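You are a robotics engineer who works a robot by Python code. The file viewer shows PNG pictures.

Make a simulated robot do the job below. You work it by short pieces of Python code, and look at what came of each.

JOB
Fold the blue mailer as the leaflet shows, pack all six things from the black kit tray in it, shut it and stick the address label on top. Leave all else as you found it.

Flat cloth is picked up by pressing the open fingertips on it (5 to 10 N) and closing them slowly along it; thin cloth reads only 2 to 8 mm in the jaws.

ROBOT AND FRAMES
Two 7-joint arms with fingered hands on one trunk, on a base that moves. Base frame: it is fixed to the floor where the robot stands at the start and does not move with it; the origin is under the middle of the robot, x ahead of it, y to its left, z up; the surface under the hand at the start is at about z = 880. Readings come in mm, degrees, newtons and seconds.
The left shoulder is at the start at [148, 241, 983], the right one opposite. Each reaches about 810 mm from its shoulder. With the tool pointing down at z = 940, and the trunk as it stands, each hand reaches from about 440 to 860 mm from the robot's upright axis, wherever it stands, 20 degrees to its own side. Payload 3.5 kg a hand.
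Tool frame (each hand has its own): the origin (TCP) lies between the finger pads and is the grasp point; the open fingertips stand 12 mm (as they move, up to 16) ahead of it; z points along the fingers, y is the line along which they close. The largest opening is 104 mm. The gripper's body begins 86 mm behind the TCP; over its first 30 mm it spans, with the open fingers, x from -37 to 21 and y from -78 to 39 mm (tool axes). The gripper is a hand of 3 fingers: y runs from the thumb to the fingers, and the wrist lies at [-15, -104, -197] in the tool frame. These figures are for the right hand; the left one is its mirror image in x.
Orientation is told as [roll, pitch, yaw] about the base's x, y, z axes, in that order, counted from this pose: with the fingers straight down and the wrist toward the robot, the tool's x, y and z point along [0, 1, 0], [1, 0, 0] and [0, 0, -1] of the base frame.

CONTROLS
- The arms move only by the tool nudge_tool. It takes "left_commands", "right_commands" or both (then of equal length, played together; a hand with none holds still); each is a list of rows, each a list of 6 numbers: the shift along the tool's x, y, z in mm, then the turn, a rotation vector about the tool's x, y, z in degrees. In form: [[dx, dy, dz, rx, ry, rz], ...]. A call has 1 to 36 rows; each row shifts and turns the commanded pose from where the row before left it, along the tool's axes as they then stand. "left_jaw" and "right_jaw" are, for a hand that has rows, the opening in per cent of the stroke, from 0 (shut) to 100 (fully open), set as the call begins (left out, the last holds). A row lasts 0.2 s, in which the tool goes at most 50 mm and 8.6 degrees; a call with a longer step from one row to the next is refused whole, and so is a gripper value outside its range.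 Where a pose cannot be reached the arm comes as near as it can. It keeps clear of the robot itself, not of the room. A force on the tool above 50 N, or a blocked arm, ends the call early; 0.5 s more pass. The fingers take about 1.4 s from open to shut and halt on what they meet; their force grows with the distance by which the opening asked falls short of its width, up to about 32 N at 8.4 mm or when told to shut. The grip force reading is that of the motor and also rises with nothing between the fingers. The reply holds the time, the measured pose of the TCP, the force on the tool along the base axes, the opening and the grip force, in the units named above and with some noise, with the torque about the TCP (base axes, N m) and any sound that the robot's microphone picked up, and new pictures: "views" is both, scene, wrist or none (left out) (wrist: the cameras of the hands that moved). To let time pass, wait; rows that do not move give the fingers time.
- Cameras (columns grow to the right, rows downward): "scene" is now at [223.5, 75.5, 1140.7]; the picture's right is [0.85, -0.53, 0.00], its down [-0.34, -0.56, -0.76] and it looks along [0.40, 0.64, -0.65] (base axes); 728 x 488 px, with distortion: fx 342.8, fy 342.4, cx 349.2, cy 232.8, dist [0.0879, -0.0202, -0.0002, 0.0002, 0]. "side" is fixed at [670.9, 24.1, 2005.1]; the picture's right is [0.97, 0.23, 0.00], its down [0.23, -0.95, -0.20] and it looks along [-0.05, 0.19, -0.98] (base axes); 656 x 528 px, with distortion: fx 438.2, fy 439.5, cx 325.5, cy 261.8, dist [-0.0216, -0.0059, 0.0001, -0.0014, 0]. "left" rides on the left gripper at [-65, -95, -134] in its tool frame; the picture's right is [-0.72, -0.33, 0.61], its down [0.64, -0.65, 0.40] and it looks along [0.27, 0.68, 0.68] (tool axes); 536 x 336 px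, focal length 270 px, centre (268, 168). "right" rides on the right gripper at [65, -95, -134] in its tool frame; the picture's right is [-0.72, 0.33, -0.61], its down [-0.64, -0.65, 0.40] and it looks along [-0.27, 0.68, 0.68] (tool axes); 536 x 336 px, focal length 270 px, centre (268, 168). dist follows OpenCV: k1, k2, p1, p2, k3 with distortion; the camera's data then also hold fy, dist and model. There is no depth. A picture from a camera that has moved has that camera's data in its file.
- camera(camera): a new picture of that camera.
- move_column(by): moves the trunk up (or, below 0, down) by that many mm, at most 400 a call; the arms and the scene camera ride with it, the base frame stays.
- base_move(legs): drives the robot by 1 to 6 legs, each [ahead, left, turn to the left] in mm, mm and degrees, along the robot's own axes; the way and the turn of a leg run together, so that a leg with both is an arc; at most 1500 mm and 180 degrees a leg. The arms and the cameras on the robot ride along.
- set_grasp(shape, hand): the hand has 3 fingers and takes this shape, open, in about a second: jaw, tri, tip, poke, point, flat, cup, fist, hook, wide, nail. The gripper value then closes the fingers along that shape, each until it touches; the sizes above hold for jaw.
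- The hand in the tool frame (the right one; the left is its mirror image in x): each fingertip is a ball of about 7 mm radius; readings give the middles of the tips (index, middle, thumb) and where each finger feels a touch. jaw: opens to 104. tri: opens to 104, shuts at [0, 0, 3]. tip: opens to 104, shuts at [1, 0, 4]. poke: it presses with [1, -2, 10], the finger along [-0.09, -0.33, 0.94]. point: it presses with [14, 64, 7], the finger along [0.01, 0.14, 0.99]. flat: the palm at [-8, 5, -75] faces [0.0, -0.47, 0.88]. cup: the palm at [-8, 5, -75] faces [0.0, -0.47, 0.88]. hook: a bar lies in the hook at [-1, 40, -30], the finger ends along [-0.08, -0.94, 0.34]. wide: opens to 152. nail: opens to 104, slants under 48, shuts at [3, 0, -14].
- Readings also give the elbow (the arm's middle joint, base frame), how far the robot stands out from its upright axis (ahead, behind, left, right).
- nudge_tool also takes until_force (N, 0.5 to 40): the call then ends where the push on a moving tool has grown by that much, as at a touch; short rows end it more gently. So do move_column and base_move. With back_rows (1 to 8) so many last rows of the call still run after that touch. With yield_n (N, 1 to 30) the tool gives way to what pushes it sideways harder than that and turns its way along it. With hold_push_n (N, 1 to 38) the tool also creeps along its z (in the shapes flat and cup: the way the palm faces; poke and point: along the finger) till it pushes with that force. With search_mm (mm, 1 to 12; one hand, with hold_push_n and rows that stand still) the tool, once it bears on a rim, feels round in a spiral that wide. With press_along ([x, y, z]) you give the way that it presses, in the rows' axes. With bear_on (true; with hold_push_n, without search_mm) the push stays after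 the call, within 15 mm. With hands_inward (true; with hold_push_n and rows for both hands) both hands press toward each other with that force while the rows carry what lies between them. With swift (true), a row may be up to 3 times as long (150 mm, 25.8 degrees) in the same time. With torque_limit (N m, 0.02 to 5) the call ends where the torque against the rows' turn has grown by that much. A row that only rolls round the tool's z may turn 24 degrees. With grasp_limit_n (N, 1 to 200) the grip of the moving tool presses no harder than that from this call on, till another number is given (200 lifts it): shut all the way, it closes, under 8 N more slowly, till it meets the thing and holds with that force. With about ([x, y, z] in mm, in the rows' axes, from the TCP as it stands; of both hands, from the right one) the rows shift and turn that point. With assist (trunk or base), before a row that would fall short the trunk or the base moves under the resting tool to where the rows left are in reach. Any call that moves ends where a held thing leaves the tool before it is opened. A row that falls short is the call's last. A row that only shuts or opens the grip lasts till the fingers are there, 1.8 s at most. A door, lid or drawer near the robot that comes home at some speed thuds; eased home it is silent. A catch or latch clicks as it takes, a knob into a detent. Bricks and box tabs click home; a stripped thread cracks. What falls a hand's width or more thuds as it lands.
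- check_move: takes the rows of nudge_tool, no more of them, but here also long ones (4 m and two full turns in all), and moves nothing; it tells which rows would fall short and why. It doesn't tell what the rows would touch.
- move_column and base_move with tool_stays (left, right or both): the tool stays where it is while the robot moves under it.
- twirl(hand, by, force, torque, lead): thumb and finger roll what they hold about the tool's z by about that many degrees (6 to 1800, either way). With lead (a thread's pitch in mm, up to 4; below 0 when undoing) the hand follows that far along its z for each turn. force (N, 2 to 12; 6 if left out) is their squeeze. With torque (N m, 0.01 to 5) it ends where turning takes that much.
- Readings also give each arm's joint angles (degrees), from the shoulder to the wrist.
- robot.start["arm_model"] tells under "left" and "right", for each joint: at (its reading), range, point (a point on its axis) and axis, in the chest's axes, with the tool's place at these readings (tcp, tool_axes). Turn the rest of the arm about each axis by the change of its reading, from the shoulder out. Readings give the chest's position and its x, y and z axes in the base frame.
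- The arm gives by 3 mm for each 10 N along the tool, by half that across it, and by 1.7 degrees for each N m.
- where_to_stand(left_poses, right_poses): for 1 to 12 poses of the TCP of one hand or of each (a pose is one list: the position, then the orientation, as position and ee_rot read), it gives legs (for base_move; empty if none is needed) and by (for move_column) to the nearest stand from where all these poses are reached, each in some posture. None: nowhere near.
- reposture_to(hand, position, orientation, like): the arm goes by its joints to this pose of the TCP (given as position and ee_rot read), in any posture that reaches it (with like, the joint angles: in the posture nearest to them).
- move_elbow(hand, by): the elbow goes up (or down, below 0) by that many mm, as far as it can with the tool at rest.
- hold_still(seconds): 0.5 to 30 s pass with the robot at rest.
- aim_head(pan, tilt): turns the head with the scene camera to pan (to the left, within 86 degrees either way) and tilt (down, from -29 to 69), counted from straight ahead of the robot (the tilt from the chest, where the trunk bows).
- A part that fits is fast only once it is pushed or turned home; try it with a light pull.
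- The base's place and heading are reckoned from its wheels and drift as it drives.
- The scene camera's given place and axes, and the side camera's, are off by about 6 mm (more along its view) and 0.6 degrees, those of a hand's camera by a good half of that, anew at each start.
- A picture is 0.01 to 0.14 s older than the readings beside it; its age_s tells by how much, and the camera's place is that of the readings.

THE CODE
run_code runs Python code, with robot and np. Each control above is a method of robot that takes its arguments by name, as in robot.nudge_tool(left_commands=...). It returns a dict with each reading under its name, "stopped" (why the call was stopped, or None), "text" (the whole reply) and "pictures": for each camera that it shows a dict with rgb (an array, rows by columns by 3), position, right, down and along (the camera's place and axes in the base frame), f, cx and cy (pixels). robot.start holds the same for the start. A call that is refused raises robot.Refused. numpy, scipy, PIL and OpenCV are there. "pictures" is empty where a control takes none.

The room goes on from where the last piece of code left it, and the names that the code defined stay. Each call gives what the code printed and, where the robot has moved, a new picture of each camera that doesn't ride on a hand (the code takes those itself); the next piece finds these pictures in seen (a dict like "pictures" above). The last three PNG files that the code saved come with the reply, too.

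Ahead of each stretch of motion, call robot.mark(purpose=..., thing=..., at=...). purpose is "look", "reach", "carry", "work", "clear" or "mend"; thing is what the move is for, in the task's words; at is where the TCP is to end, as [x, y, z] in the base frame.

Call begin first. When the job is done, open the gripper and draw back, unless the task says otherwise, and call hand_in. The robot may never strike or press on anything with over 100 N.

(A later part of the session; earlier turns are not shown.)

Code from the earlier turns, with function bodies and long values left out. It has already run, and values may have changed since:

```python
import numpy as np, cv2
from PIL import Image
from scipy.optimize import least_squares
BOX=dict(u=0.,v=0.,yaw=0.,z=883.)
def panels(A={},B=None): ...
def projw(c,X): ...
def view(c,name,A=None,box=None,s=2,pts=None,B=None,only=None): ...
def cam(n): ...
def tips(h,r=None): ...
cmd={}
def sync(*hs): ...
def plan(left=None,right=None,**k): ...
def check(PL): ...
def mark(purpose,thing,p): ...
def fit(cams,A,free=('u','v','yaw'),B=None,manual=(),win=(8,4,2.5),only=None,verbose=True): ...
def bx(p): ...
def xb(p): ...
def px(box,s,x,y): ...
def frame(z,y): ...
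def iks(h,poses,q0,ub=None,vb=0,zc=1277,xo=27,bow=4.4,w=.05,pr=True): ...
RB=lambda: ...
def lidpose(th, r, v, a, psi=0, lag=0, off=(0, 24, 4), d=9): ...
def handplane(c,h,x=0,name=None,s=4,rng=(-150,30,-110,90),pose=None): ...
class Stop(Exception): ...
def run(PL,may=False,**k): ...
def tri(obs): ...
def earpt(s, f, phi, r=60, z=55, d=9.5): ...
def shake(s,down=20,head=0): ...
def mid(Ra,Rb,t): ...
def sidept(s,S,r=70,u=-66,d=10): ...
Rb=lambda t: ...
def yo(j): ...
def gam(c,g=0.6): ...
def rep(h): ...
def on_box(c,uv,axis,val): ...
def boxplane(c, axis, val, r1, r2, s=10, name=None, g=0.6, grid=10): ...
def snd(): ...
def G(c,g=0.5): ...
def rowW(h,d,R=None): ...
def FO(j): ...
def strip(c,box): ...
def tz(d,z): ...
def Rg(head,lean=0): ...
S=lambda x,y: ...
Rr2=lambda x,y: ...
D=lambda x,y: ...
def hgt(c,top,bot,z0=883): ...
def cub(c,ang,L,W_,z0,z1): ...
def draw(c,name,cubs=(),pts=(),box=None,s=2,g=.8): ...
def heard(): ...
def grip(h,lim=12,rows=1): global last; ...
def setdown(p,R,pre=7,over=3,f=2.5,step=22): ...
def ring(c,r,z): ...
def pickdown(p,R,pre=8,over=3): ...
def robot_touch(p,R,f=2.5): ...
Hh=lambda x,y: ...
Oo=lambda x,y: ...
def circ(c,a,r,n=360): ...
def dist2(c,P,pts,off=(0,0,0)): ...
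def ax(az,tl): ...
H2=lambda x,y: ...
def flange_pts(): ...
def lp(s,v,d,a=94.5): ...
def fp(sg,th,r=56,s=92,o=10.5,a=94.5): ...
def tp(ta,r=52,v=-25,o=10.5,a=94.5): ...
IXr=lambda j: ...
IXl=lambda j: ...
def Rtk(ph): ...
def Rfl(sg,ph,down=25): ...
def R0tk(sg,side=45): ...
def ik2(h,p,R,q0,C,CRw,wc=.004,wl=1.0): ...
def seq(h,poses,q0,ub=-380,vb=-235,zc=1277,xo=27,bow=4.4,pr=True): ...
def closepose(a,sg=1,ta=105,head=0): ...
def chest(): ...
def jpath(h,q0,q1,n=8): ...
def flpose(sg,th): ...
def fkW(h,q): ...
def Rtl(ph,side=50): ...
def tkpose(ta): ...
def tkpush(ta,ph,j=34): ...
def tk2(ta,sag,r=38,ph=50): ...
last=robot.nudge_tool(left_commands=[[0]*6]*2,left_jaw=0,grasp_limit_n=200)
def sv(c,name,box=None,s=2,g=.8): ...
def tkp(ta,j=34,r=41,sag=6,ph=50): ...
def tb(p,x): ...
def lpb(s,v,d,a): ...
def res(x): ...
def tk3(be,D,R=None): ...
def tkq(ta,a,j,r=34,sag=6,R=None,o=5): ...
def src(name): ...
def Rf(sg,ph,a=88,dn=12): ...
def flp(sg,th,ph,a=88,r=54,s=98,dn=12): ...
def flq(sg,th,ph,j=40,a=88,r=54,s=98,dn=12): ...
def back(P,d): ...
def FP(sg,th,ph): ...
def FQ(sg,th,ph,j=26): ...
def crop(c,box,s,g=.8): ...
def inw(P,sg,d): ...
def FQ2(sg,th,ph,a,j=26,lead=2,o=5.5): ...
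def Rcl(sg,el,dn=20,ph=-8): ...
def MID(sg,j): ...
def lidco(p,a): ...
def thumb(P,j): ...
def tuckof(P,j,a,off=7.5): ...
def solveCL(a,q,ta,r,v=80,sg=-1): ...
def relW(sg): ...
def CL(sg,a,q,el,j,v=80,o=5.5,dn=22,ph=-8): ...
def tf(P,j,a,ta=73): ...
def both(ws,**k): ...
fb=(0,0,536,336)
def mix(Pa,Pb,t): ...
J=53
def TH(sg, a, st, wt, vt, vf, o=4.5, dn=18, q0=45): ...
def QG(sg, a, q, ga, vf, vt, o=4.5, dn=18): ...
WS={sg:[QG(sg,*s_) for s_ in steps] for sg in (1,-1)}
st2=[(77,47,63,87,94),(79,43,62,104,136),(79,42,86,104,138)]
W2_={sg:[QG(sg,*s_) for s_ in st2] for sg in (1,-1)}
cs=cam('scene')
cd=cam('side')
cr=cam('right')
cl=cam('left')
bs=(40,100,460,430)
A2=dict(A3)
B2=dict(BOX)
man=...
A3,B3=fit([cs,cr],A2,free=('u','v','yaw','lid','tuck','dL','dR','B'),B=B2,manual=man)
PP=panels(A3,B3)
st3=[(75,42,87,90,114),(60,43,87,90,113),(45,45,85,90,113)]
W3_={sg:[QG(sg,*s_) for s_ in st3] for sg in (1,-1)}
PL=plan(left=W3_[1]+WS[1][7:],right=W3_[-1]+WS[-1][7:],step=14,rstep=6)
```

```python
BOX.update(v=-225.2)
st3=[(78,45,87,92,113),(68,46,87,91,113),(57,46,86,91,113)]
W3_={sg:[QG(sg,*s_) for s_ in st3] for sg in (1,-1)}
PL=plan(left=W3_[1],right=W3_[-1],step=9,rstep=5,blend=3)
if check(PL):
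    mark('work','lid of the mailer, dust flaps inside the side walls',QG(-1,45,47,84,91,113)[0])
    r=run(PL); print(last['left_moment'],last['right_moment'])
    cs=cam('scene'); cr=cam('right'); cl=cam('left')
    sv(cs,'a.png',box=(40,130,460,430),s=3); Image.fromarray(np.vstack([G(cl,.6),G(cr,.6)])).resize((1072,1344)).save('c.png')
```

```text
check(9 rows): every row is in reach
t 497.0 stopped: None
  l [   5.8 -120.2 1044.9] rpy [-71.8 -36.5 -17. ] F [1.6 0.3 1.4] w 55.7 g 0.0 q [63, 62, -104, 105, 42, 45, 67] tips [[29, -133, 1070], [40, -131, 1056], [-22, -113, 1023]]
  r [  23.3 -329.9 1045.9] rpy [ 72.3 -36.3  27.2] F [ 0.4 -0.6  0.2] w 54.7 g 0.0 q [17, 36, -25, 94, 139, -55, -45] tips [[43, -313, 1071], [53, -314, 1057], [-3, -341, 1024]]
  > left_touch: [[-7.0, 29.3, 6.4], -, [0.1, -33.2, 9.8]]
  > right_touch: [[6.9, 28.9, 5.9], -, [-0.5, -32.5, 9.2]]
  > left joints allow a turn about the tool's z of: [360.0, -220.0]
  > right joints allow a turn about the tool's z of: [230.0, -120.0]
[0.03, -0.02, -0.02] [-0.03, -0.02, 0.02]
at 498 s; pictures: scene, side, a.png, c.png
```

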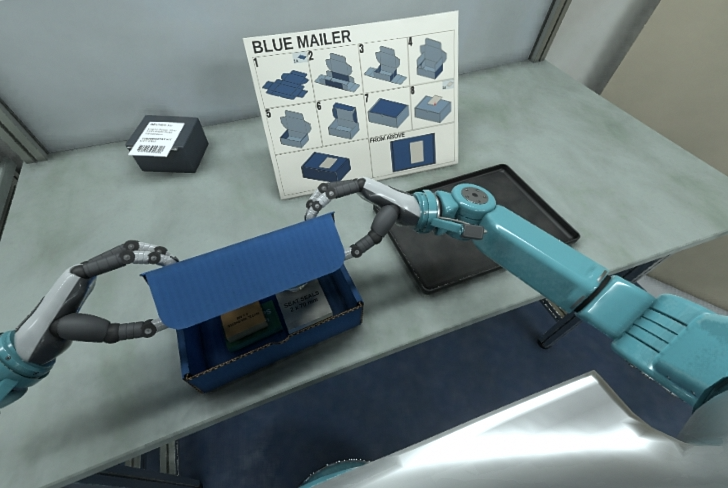

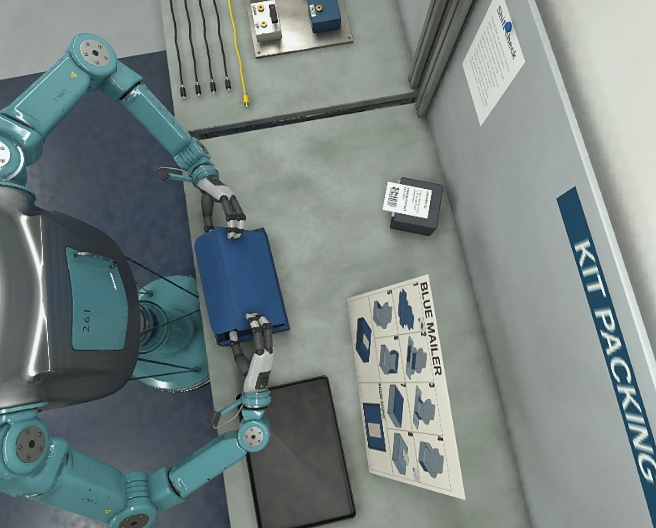

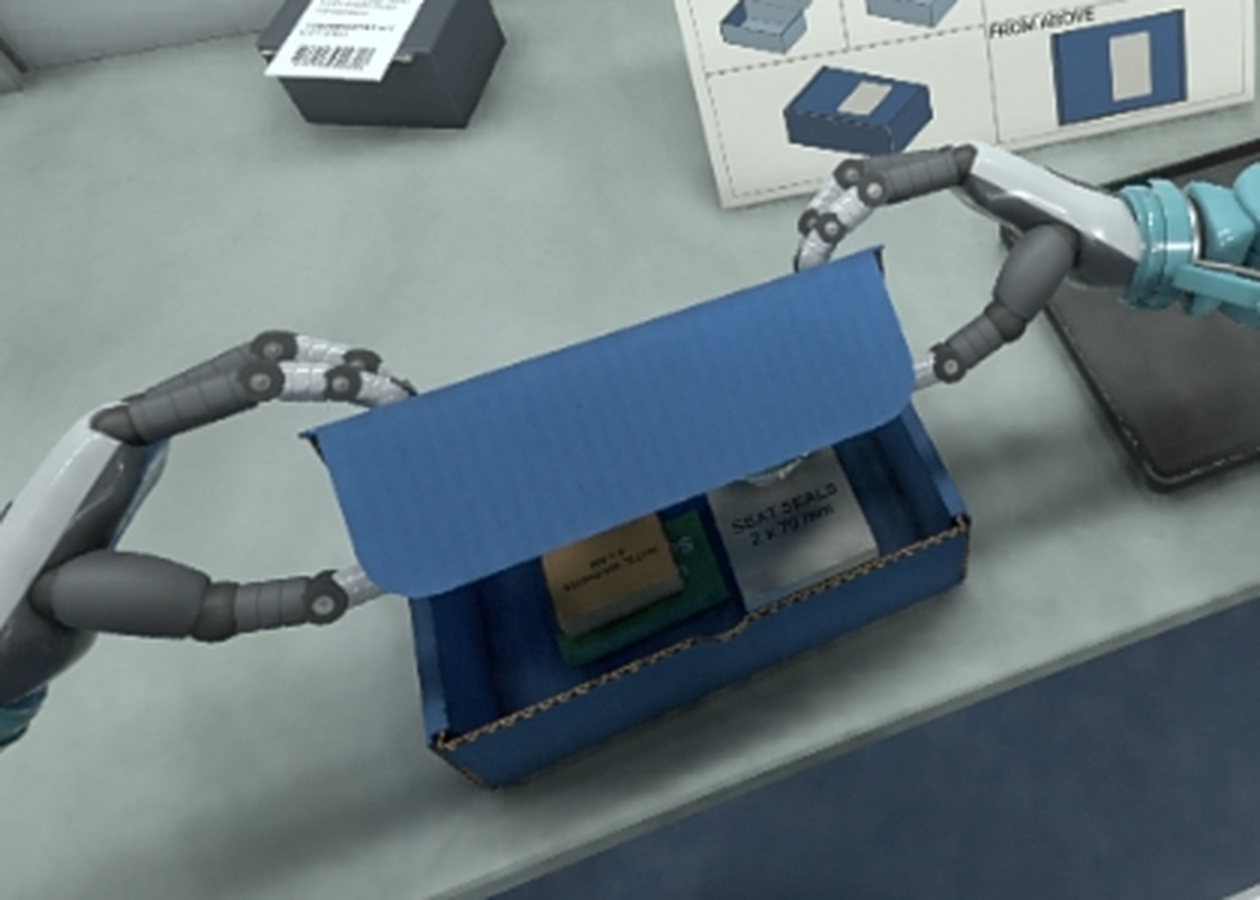

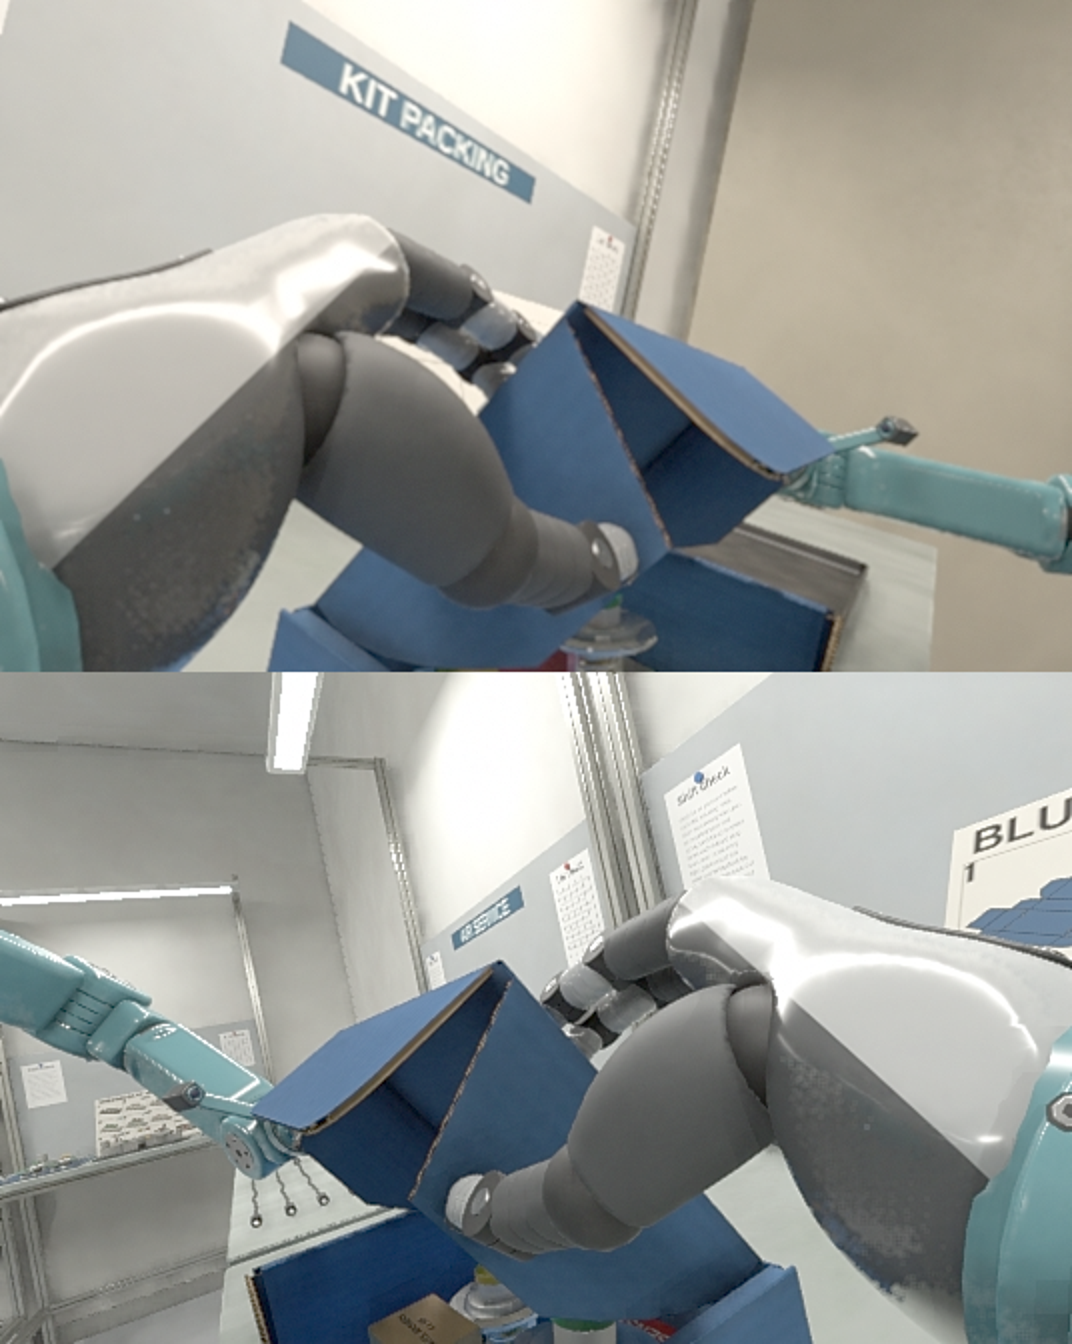

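```python
def mfit(man,A0,B0,free):
    def un(x):
        a=dict(A0); b=dict(B0)
        for k_,v_ in zip(free,x): (b if k_ in b else a)[k_]=v_
        return a,b
    def f(x):
        a,b=un(x); PP=panels(a,b); o=[]
        for c,n_,loc,q_ in man: o+=list(projw(c,(PP[n_][0]@np.r_[loc,0,1])[:3])[0]-q_)
        return np.array(o)
    s_=least_squares(f,[B0[k_] if k_ in B0 else A0[k_] for k_ in free],loss='soft_l1'); print({k_:round(float(v_),1) for k_,v_ in zip(free,s_.x)},s_.fun.round(1)); return un(s_.x)
bs=(40,130,460,430)
man=[(cs,'lid',(318,114),px(bs,3,301,434)),(cs,'lid',(318,-114),px(bs,3,883,246)),(cr,'lid',(318,-114),px(fb,2,502,961-672)),(cs,'F',(-159.5,122),px(bs,3,436,745)),(cs,'F',(-159.5,-122),px(bs,3,966,522)),(cr,'dR',(287,-183),px(fb,2,410,1199-672)),(cr,'tuck',(390,-93),px(fb,2,298,1133-672)),(cr,'tuck',(390,93),px(fb,2,255,1116-672)),(cs,'tuck',(390,93),px(bs,3,425,597)),(cs,'tuck',(390,-93),px(bs,3,880,422))]
A2=dict(A3); A2.update(lid=35,tuck=86,dL=96,dR=96,B=88)
A3,B3=mfit(man,A2,dict(BOX),('u','v','yaw','lid','tuck','dR','B'))
view(cs,'a.png',A3,bs,3,B=B3,only=['lid','tuck','F']); view(cr,'c.png',A3,None,2,B=B3,only=['lid','tuck','dL','dR','F'])
PP=panels(A3,B3)
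for h in ('left','right'): print(h,'lid',[((np.linalg.inv(PP['lid'][0])@np.r_[t,1])[:3]-[159.5,0,0]).round(1) for t in tips(h)],[lidco(t,57).round(1) for t in tips(h)])
print('hinge',xb((PP['lid'][0]@[159.5,0,0,1])[:3]).round(1),'a',180-A3['B']-A3['lid'])
```

```text
{'u': 19.7, 'v': -225.9, 'yaw': 4.0, 'lid': 34.8, 'tuck': 86.3, 'dR': 105.7, 'B': 89.2} [ 0.2 -0.3 -0.2  0.7  0.8  0.8  0.6 -0.5 -0.7  1.2 -2.1  0.3  2.4 -0.2
 -0.3 -0.7 -0.7  0.7  4.8  0.2]
left lid [array([126.4,  91.7,  -5.8]), array([109.3,  92.8,  -6.7]), array([115.3, 115.3,  62. ])] [array([-30.6,  90.8,  -4. ]), array([-47.6,  91.7,  -5.2]), array([-43.2, 115.2,  63.3])]
right lid [array([126. , -88.8,  -7.3]), array([108.9, -89.8,  -7.8]), array([ 114.5, -112.8,   59.1])] [array([-29.3, -89.7,  -3. ]), array([-46.4, -90.8,  -3.8]), array([ -41.9, -112.9,   63.5])]
hinge [81.1 -2.  78.5] a 55.94049556721008
at 498 s; pictures: a.png, c.png
```

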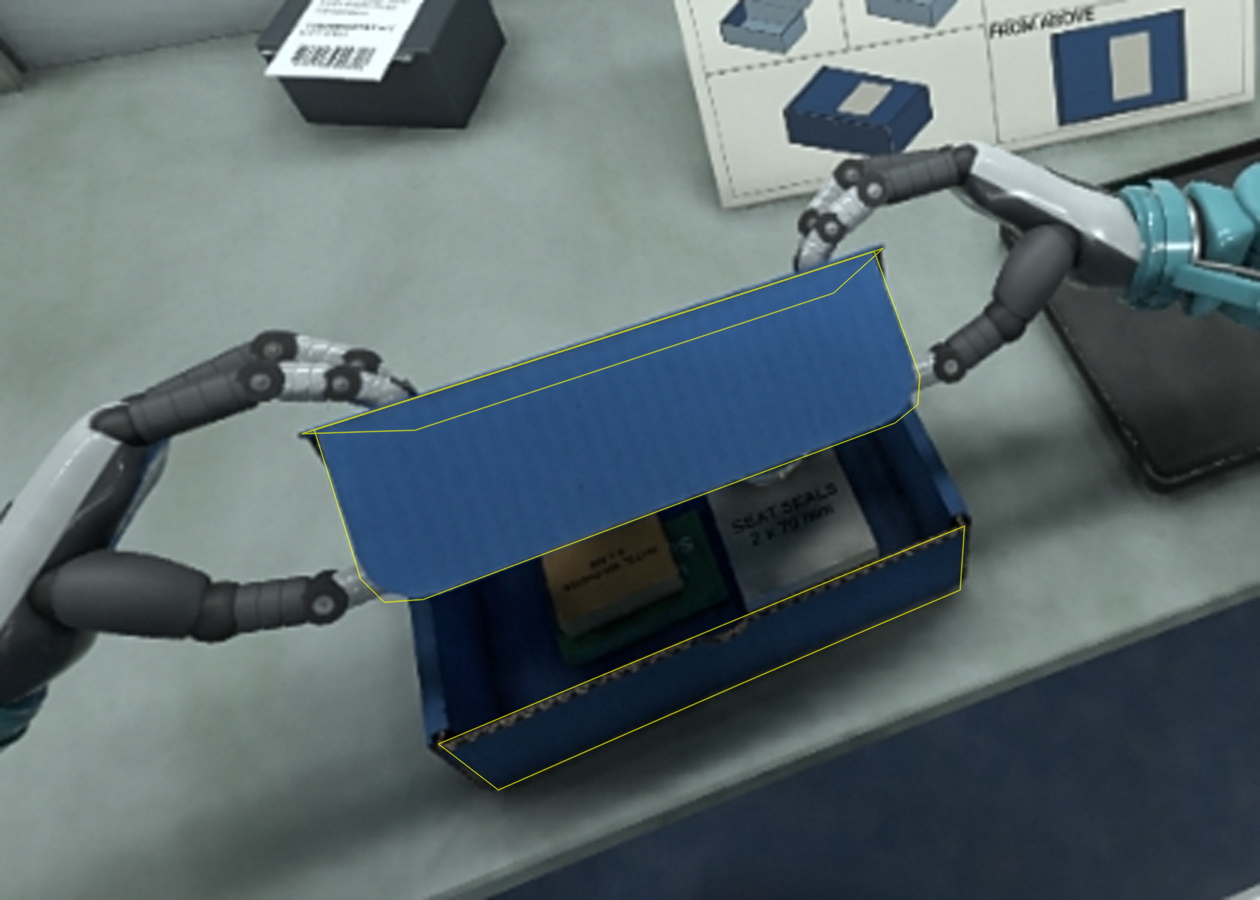

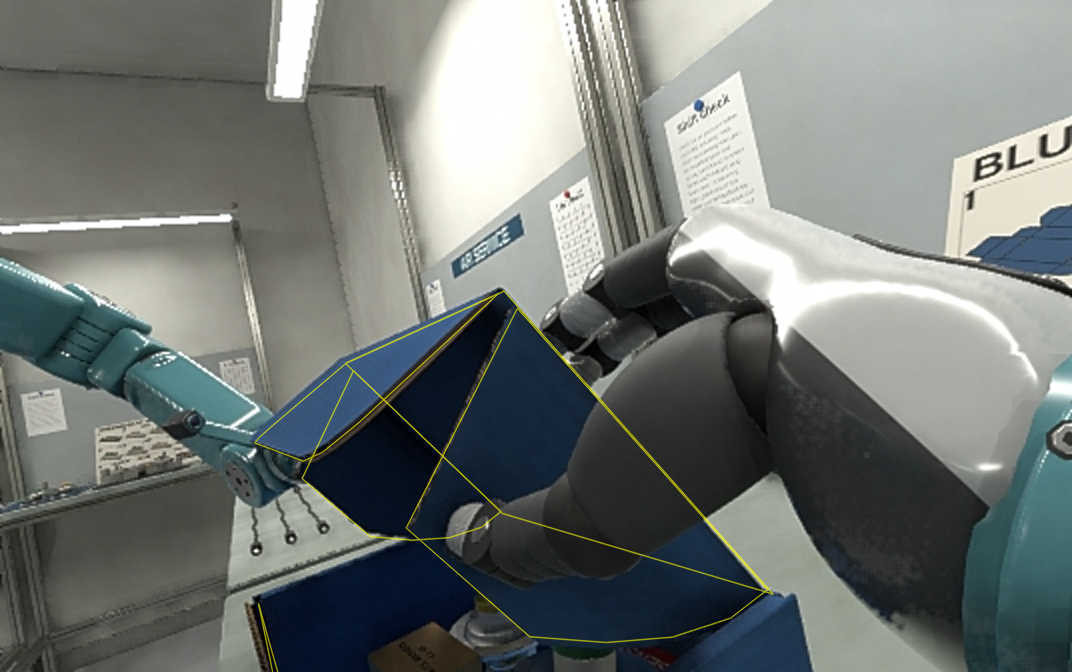

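```python
HH=np.array([81.5,0,78.5]); BOX.update(u=20.2,v=-225.8,yaw=4.5)
st4=[(46,49,82,91,113,7.5),(44,48,72,100,128,7.5),(43,47,28,102,127,7),(42,47,26,87,91,7),(39,52,38,85,89,7),(35,56,46.5,84,88,7)]
W4_={sg:[QG(sg,*s_) for s_ in st4] for sg in (1,-1)}
for s_,P in zip(st4,W4_[-1]):
    c_=lidco(thumb(P,J),s_[0]); print(s_,'thumb s,w,v',round(c_[0]+158.5),round(c_[2]),round(c_[1]),'tuck',[float(x) for x in tuckof(P,J,s_[0])[:2]],'z',round(xb(thumb(P,J))[2]))
def arc(sg,st,m=4):
    out=[QG(sg,*st[0])]
    for a_,b_ in zip(st[:-1],st[1:]):
        for t in np.arange(1,m+1)/m: out.append(QG(sg,*(np.array(a_)*(1-t)+np.array(b_)*t)))
    return out
PL=plan(left=arc(1,st4),right=arc(-1,st4),step=11,rstep=6.5)
if check(PL):
    mark('work','lid of the mailer: tuck flap inside the front wall',W4_[-1][-1][0])
    r=run(PL); print(last['left_moment'],last['right_moment'])
    cs=cam('scene'); cr=cam('right'); cl=cam('left')
    sv(cs,'a.png',box=(40,130,460,430),s=3); Image.fromarray(np.vstack([G(cl,.6),G(cr,.6)])).resize((1072,1344)).save('c.png')
```

```text
(46, 49, 82, 91, 113, 7.5) thumb s,w,v 119 59 -113 tuck [129.8, 70.8] z 123
(44, 48, 72, 100, 128, 7.5) thumb s,w,v 131 54 -128 tuck [124.2, 60.7] z 130
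(43, 47, 28, 102, 127, 7) thumb s,w,v 170 24 -127 tuck [80.7, 25.7] z 177
(42, 47, 26, 87, 91, 7) thumb s,w,v 175 24 -91 tuck [70.2, 28.2] z 178
(39, 52, 38, 85, 89, 7) thumb s,w,v 162 37 -89 tuck [95.9, 36.0] z 152
(35, 56, 46.5, 84, 88, 7) thumb s,w,v 151 44 -88 tuck [109.0, 44.3] z 129
check(20 rows): every row is in reach
t 502.5 stopped: None
  l [ -20.7 -140.  1023.9] rpy [-71.8 -20.6  -0.4] F [-0.7 -0.1  2.2] w 55.9 g 0.1 q [-2, 53, -34, 124, 3, 6, 96] tips [[9, -146, 1040], [17, -141, 1025], [-55, -143, 1011]]
  r [  -8.4 -315.5 1024.2] rpy [ 72.2 -20.5   9.6] F [-0.3 -0.5  0.5] w 55.1 g 0.1 q [-1, 42, -23, 117, 120, -25, -22] tips [[20, -304, 1040], [28, -309, 1025], [-42, -318, 1012]]
  > left_touch: [-, [13.9, 30.2, 6.4], [2.8, -30.3, 3.9]]
  > right_touch: [-, [-14.3, 29.9, 4.6], [-3.4, -30.4, 4.6]]
  > left joints allow a turn about the tool's z of: [360.0, -150.0]
  > right joints allow a turn about the tool's z of: [10.0, -170.0]
[-0.02, 0.02, 0.01] [0.01, 0.04, -0.01]
at 503 s; pictures: scene, side, a.png, c.png
```

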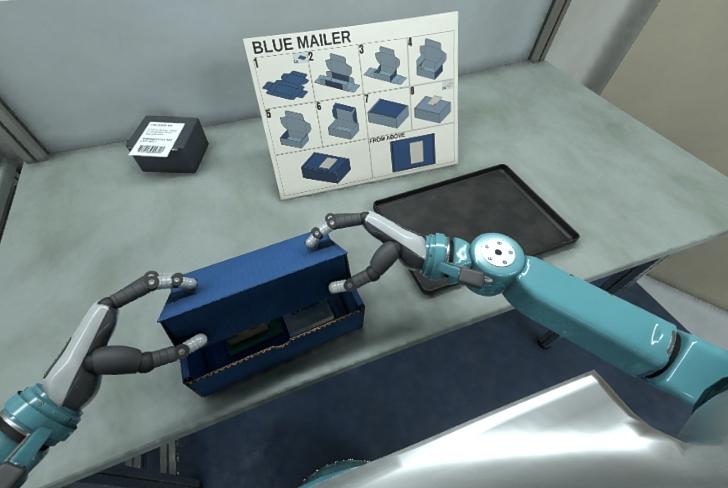

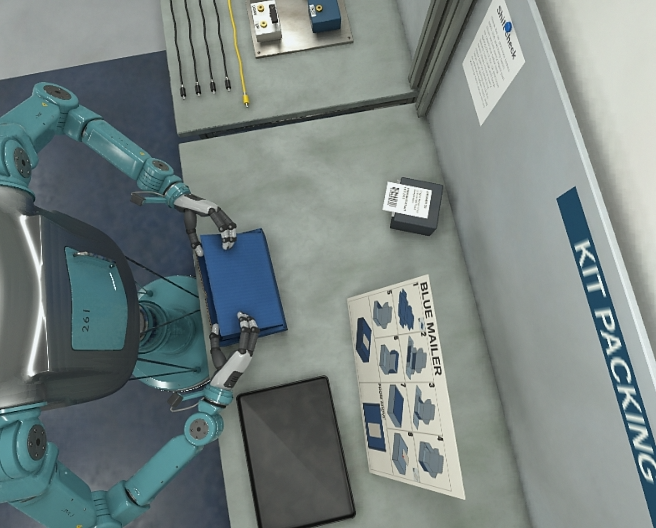

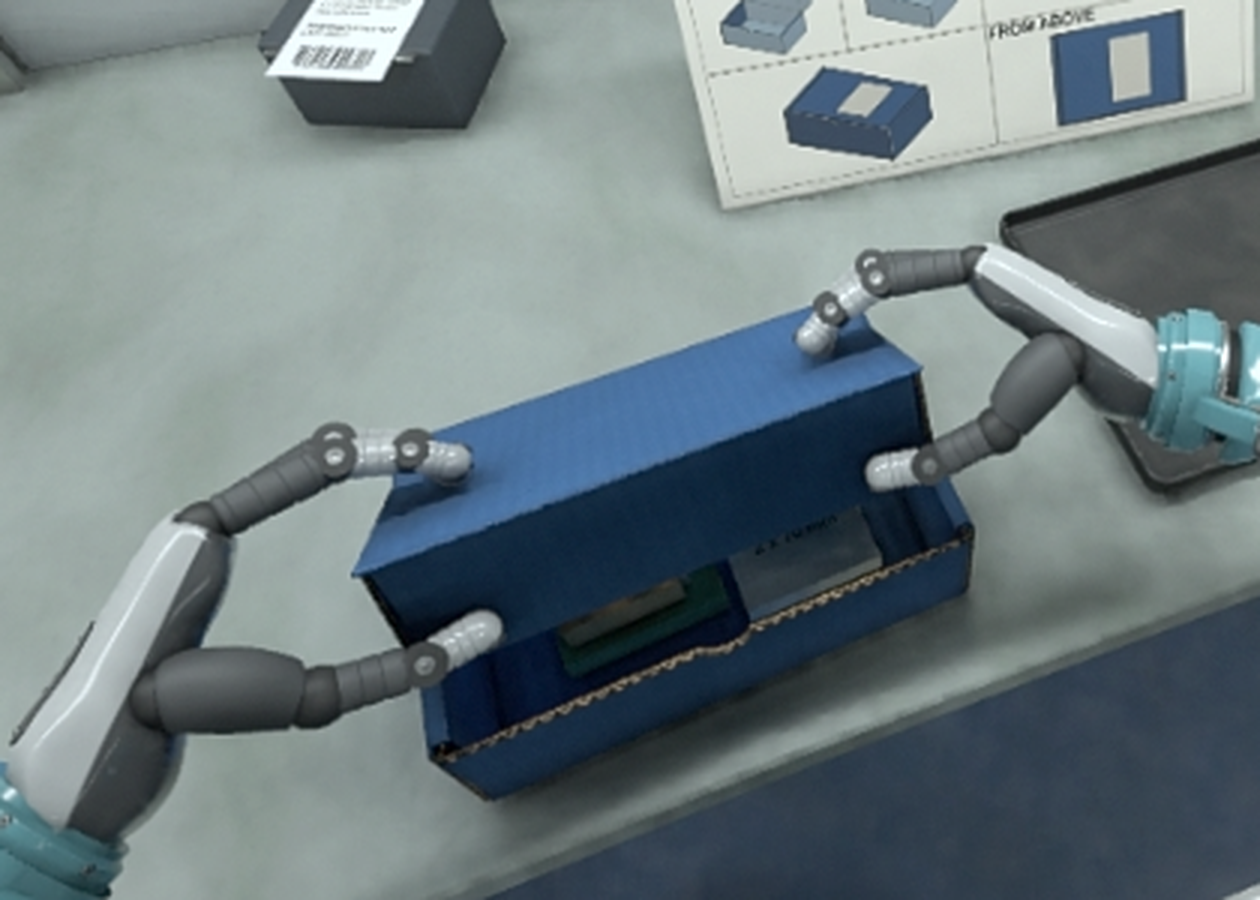

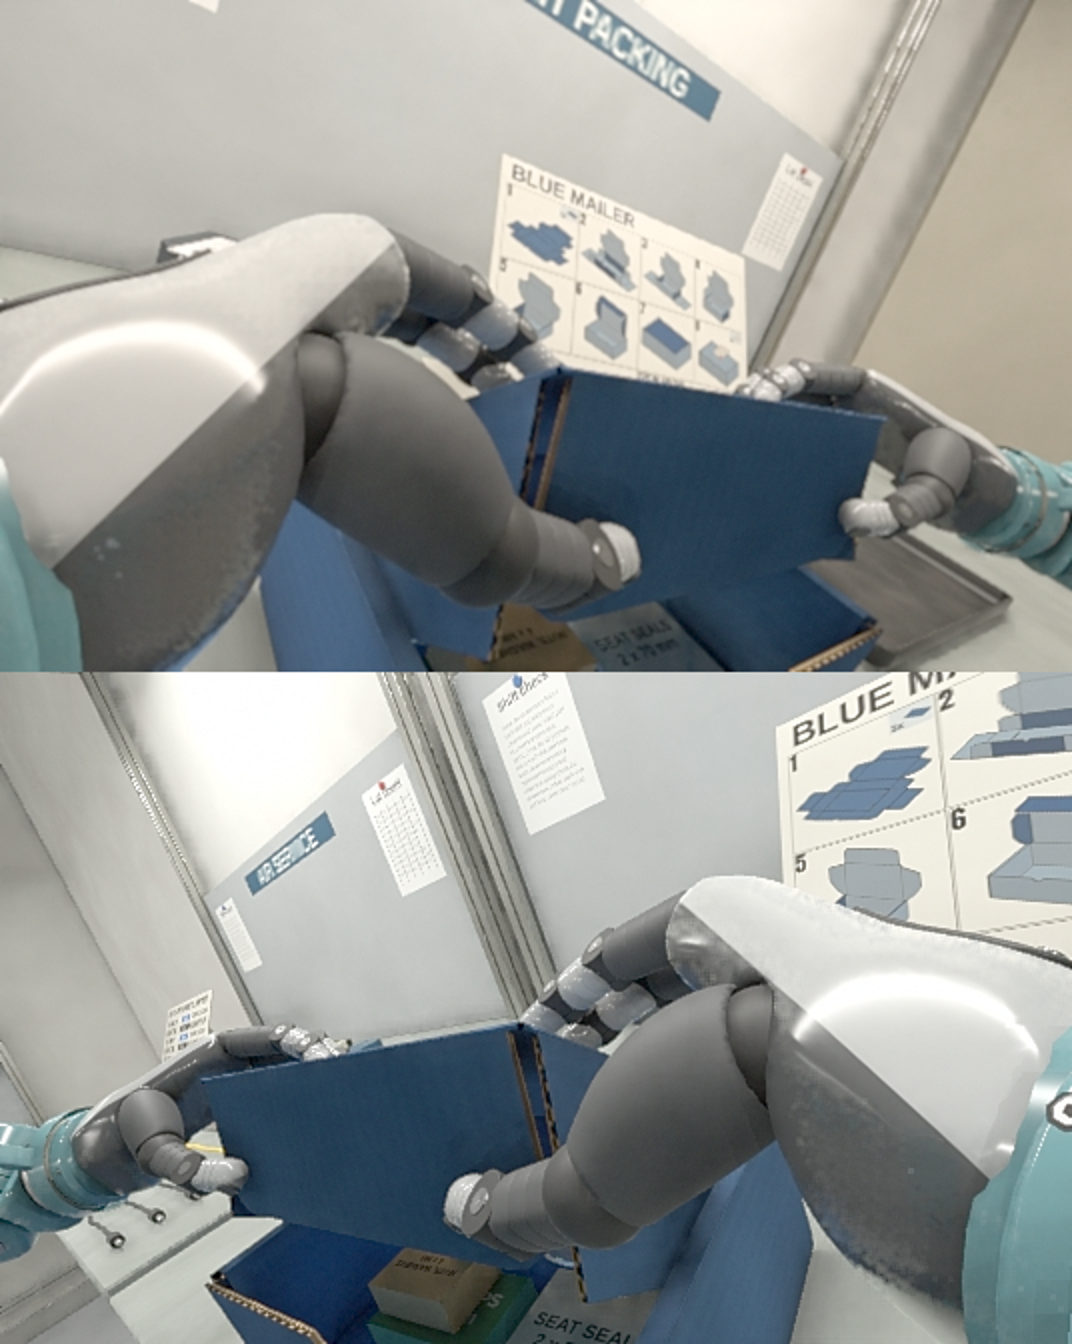

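```python
man=[(cs,'lid',(318,114),px(bs,3,353,574)),(cs,'lid',(318,-114),px(bs,3,923,368)),(cr,'lid',(318,-114),px(fb,2,522,1024-672)),(cr,'lid',(318,114),px(fb,2,202,1079-672)),(cs,'F',(-159.5,122),px(bs,3,436,757)),(cs,'F',(-159.5,-122),px(bs,3,971,533)),(cr,'F',(-159.5,122),px(fb,2,209,1286-672)),(cr,'dR',(287,-183),px(fb,2,586,1301-672)),(cr,'tuck',(390,93),px(fb,2,256,1219-672))]
A2=dict(A3); A2.update(lid=55,tuck=108,dL=88,dR=88,B=89)
A3,B3=mfit(man,A2,dict(BOX),('u','v','yaw','lid','tuck','dR','B'))
view(cs,'a.png',A3,bs,3,B=B3,only=['lid','tuck','F']); view(cr,'c.png',A3,None,2,B=B3,only=['lid','tuck','dL','dR','F'])
PP=panels(A3,B3); hg=(PP['lid'][0]@[159.5,0,0,1])[:3]; tip_=(PP['tuck'][0]@[390,0,-1.5,1])[:3]; fw=(PP['F'][0]@[-159.5,0,1.5,1])[:3]
print('hinge',xb(hg).round(1),'a',180-A3['B']-A3['lid'],'tip radius',np.linalg.norm(tip_-hg),'wall',np.linalg.norm(fw-hg),xb(tip_),xb(fw))
for h in ('left','right'): print(h,'lid',[((np.linalg.inv(PP['lid'][0])@np.r_[t,1])[:3]-[159.5,0,0]).round(1) for t in tips(h)],[lidco(t,35).round(1) for t in tips(h)])
```

```text
{'u': 14.7, 'v': -225.2, 'yaw': 4.5, 'lid': 54.9, 'tuck': 116.0, 'dR': 89.0, 'B': 87.9} [ 0.1 -0.5 -1.9 -1.   0.3 -0.2  0.3  2.   1.2  0.1 -1.6 -0.3 -1.  -0.8
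 -0.2  2.7 -0.4 -1.4]
hinge [78.4  1.1 78.4] a 37.192555307132174 tip radius 143.97825940107361 wall 164.0982987580372 [-63.28031206   0.99907435 103.91849094] [-85.67154826   0.99101881  78.51010076]
left lid [array([113.4,  79.3, -12.2]), array([98.2, 83.7, -4.8]), array([146.2,  87.9,  49.7])] [array([-43.1,  80.4, -14.7]), array([-58.1,  84.7,  -6.8]), array([-8. , 88.9, 45.9])]
right lid [array([114.4, -79.1, -10.8]), array([100.2, -84.3,  -3.8]), array([148.1, -87.6,  49.2])] [array([-42.1, -78.1, -13.4]), array([-56.1, -83.3,  -5.8]), array([ -6.2, -86.6,  45.3])]
at 503 s; pictures: a.png, c.png
```

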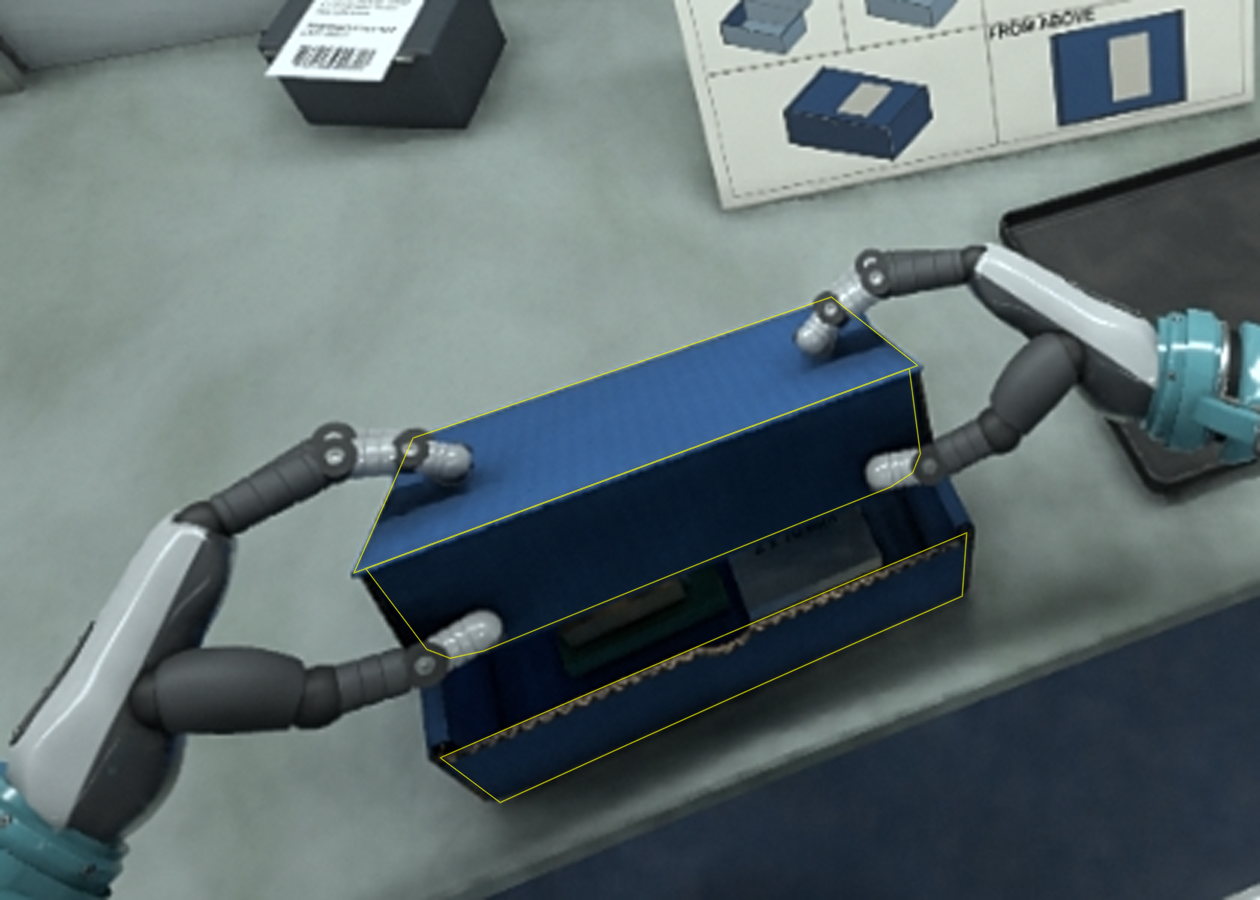

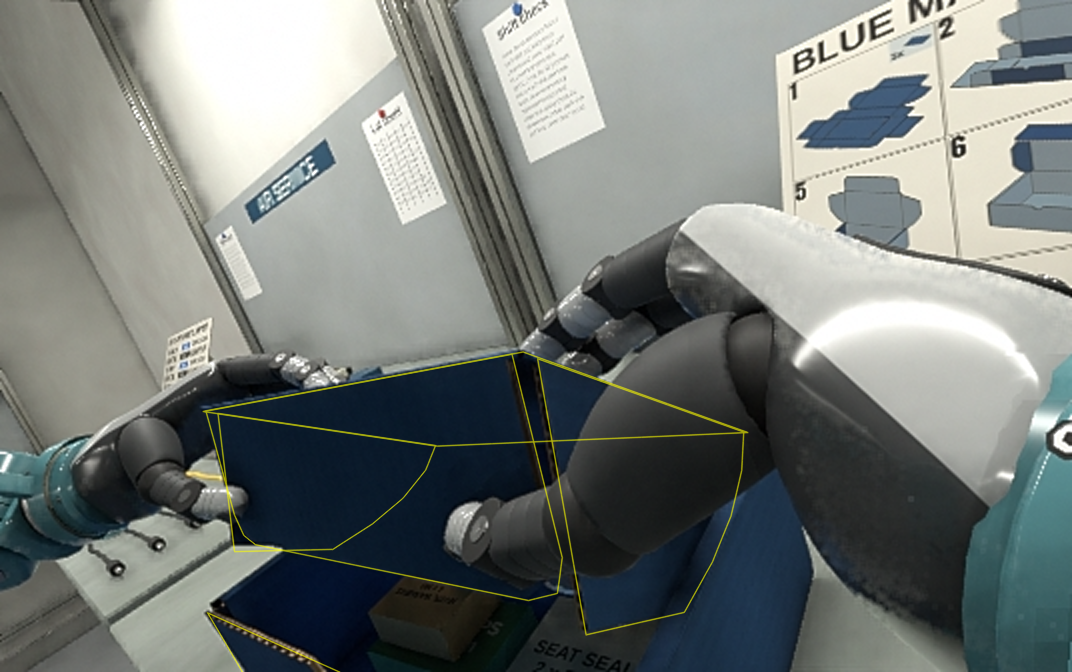

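```python
BOX.update(u=16.3,v=-225.2,yaw=4.5); HH=np.array([82.2,0,78.4])
st5=[(33,59,45,84,88,4.5),(23,59,42,84,88,4.5),(17,59,27,84,88,4.5),(9,58,9,84,88,4.5),(0,57,-8,84,88,4.5)]
for s_ in st5:
    P=QG(-1,*s_); c_=lidco(thumb(P,J),s_[0]); print(s_,'tuck',[float(x) for x in tuckof(P,J,s_[0],off=6)[:2]],'thumb',xb(thumb(P,J)).round())
PL=plan(left=arc(1,st5),right=arc(-1,st5),step=5,rstep=3)
if check(PL):
    mark('work','lid of the mailer: shut it',QG(-1,*st5[-1])[0])
    r=run(PL,until_force=8); print(last['left_moment'],last['right_moment'],heard())
    cs=cam('scene'); cr=cam('right'); cl=cam('left')
    sv(cs,'a.png',box=(40,130,460,430),s=3); Image.fromarray(np.vstack([G(cl,.6),G(cr,.6)])).resize((1072,1344)).save('c.png')
```

```text
(33, 59, 45, 84, 88, 4.5) tuck [108.6, 46.0] thumb [-68. -88. 122.]
(23, 59, 42, 84, 88, 4.5) tuck [106.5, 42.9] thumb [-75. -88.  98.]
(17, 59, 27, 84, 88, 4.5) tuck [94.1, 27.3] thumb [-81. -88. 100.]
(9, 58, 9, 84, 88, 4.5) tuck [55.2, 12.2] thumb [-87. -88.  99.]
(0, 57, -8, 84, 88, 4.5) tuck [-29.7, 18.5] thumb [-89. -88.  93.]
check(18 rows): every row is in reach
t 506.8 stopped: None
  l [ -42.9 -141.9  975.9] rpy [-71.8  -0.8  -0.1] F [-1.  -0.5  1.2] w 53.8 g 0.0 q [2, 58, -44, 124, 12, -2, 103] tips [[-9, -148, 981], [-8, -143, 965], [-78, -145, 974]]
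  r [ -31.1 -317.5  976.6] rpy [72.2 -1.   9.7] F [0.5 0.4 1.3] w 54.3 g 0.1 q [6, 54, -40, 117, 114, -15, 2] tips [[1, -306, 981], [1, -312, 966], [-68, -321, 975]]
  > left_touch: [-, [15.5, 33.9, 9.3], -]
  > right_touch: [-, [-16.3, 32.6, 9.1], -]
  > left joints allow a turn about the tool's z of: [360.0, -190.0]
  > right joints allow a turn about the tool's z of: [0.0, -180.0]
[-0.01, -0.03, -0.02] [0.04, -0.01, 0.01] []
at 507 s; pictures: scene, side, a.png, c.png
```

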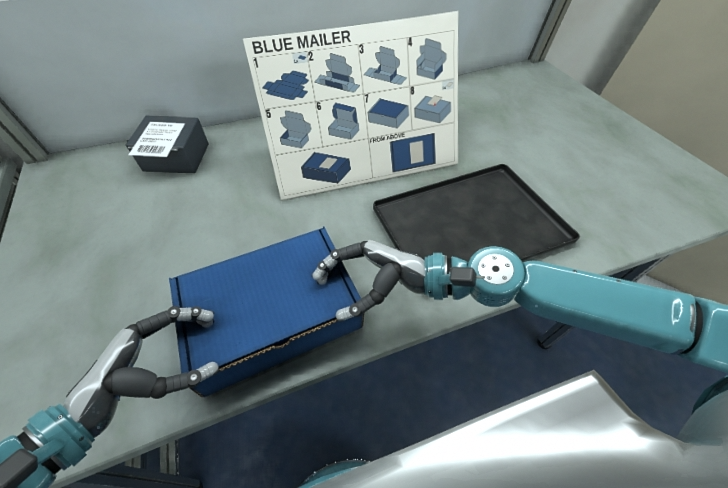

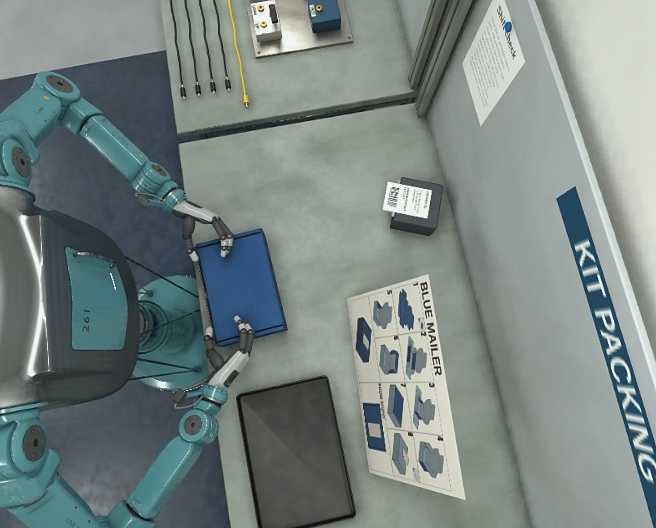

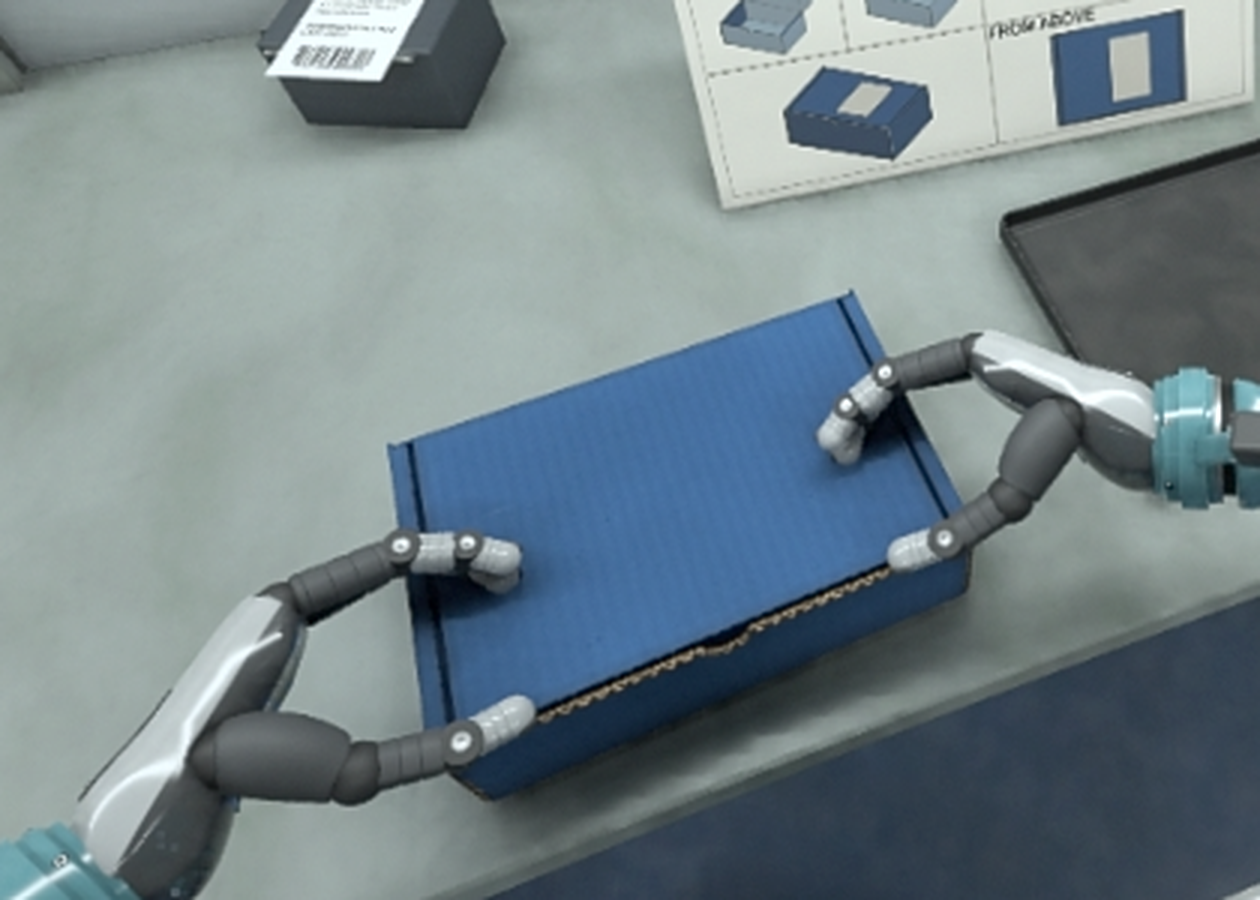

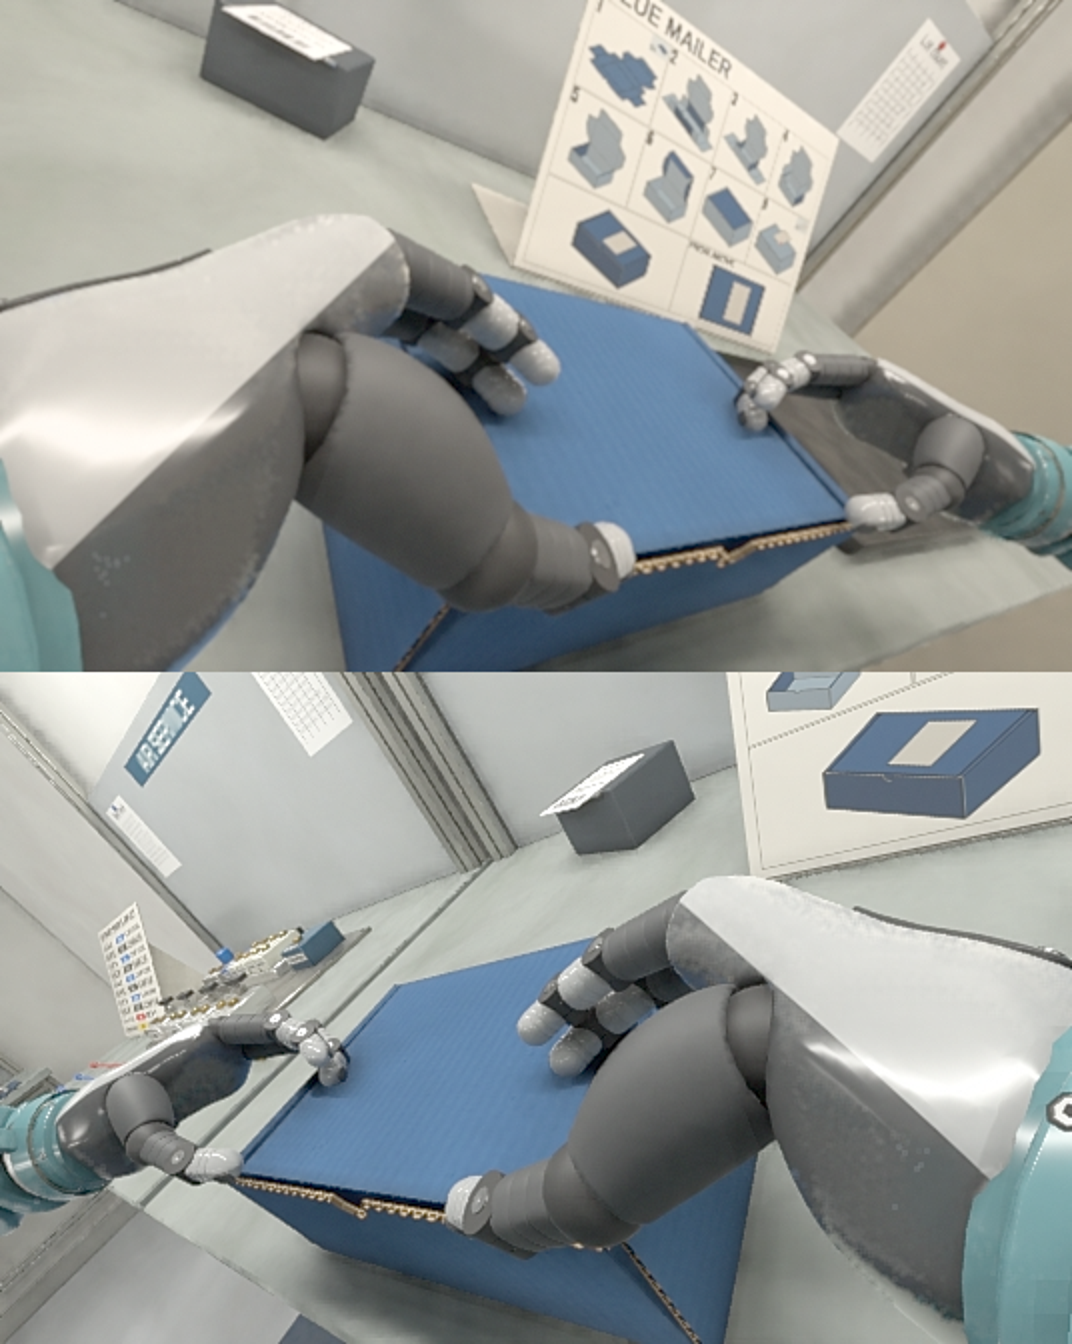

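```python
pl,Rl=cmd['left']; pr_,Rr_=cmd['right']
PL=plan(left=[(pl-[0,0,10],Rl)],right=[(pr_-[0,0,10],Rr_)],step=1.5,ease=False)
r=run(PL,until_force=5); print(last['text'][:60],heard(),last['left_moment'],last['right_moment'])
cs=cam('scene'); cr=cam('right'); cl=cam('left')
sv(cs,'a.png',box=(140,200,400,420),s=4); Image.fromarray(np.vstack([G(cl,.6),G(cr,.6)])).resize((1072,1344)).save('c.png')
```

```text
t 508.4 stopped: stopped in row 5 (right hand): the force on the tool changed by as much as was asked; the commanded pose now lies on the row's line, as far along as the tool got
  l [ -44.  -141.9  975.3] rpy [-72.1  -1.2  -0.2] F [-0.5 -0.4  1.2] w 54.8 g 0.1 q [2, 58, -44, 124, 12, -1, 103] tips [[-10, -148, 981], [-8, -142, 965], [-79, -145, 973]]
  r [ -31.6 -317.4  975.1] rpy [72.3 -1.2  9.7] F [-1.2  0.   4.6] w 55.0 g 0.1 q [5, 53, -39, 117, 114, -16, 1] tips [[0, -305, 980], [3, -311, 964], [-69, -320, 974]]
  > left_touch: [-, [16.2, 35.2, 9.0], -]
  > right_touch: [-, [-15.4, 34.4, 10.2], -]
  > left joints allow a turn about the tool's z of: [360.0, -190.0]
  > right joints allow a turn about the tool's z of: [0.0, -180.0]
  > stopped in row 5 (right hand): the force on the tool changed by as much as was asked; the commanded pose now lies on the row's line, as far along as the tool got
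time: 508.4
left_position: [345.3, 181.7, 975.3]
left_ee_rot [] [0.02, -0.03, 0.01] [0.09, -0.08, 0.01]
at 508 s; pictures: scene, side, a.png, c.png
```

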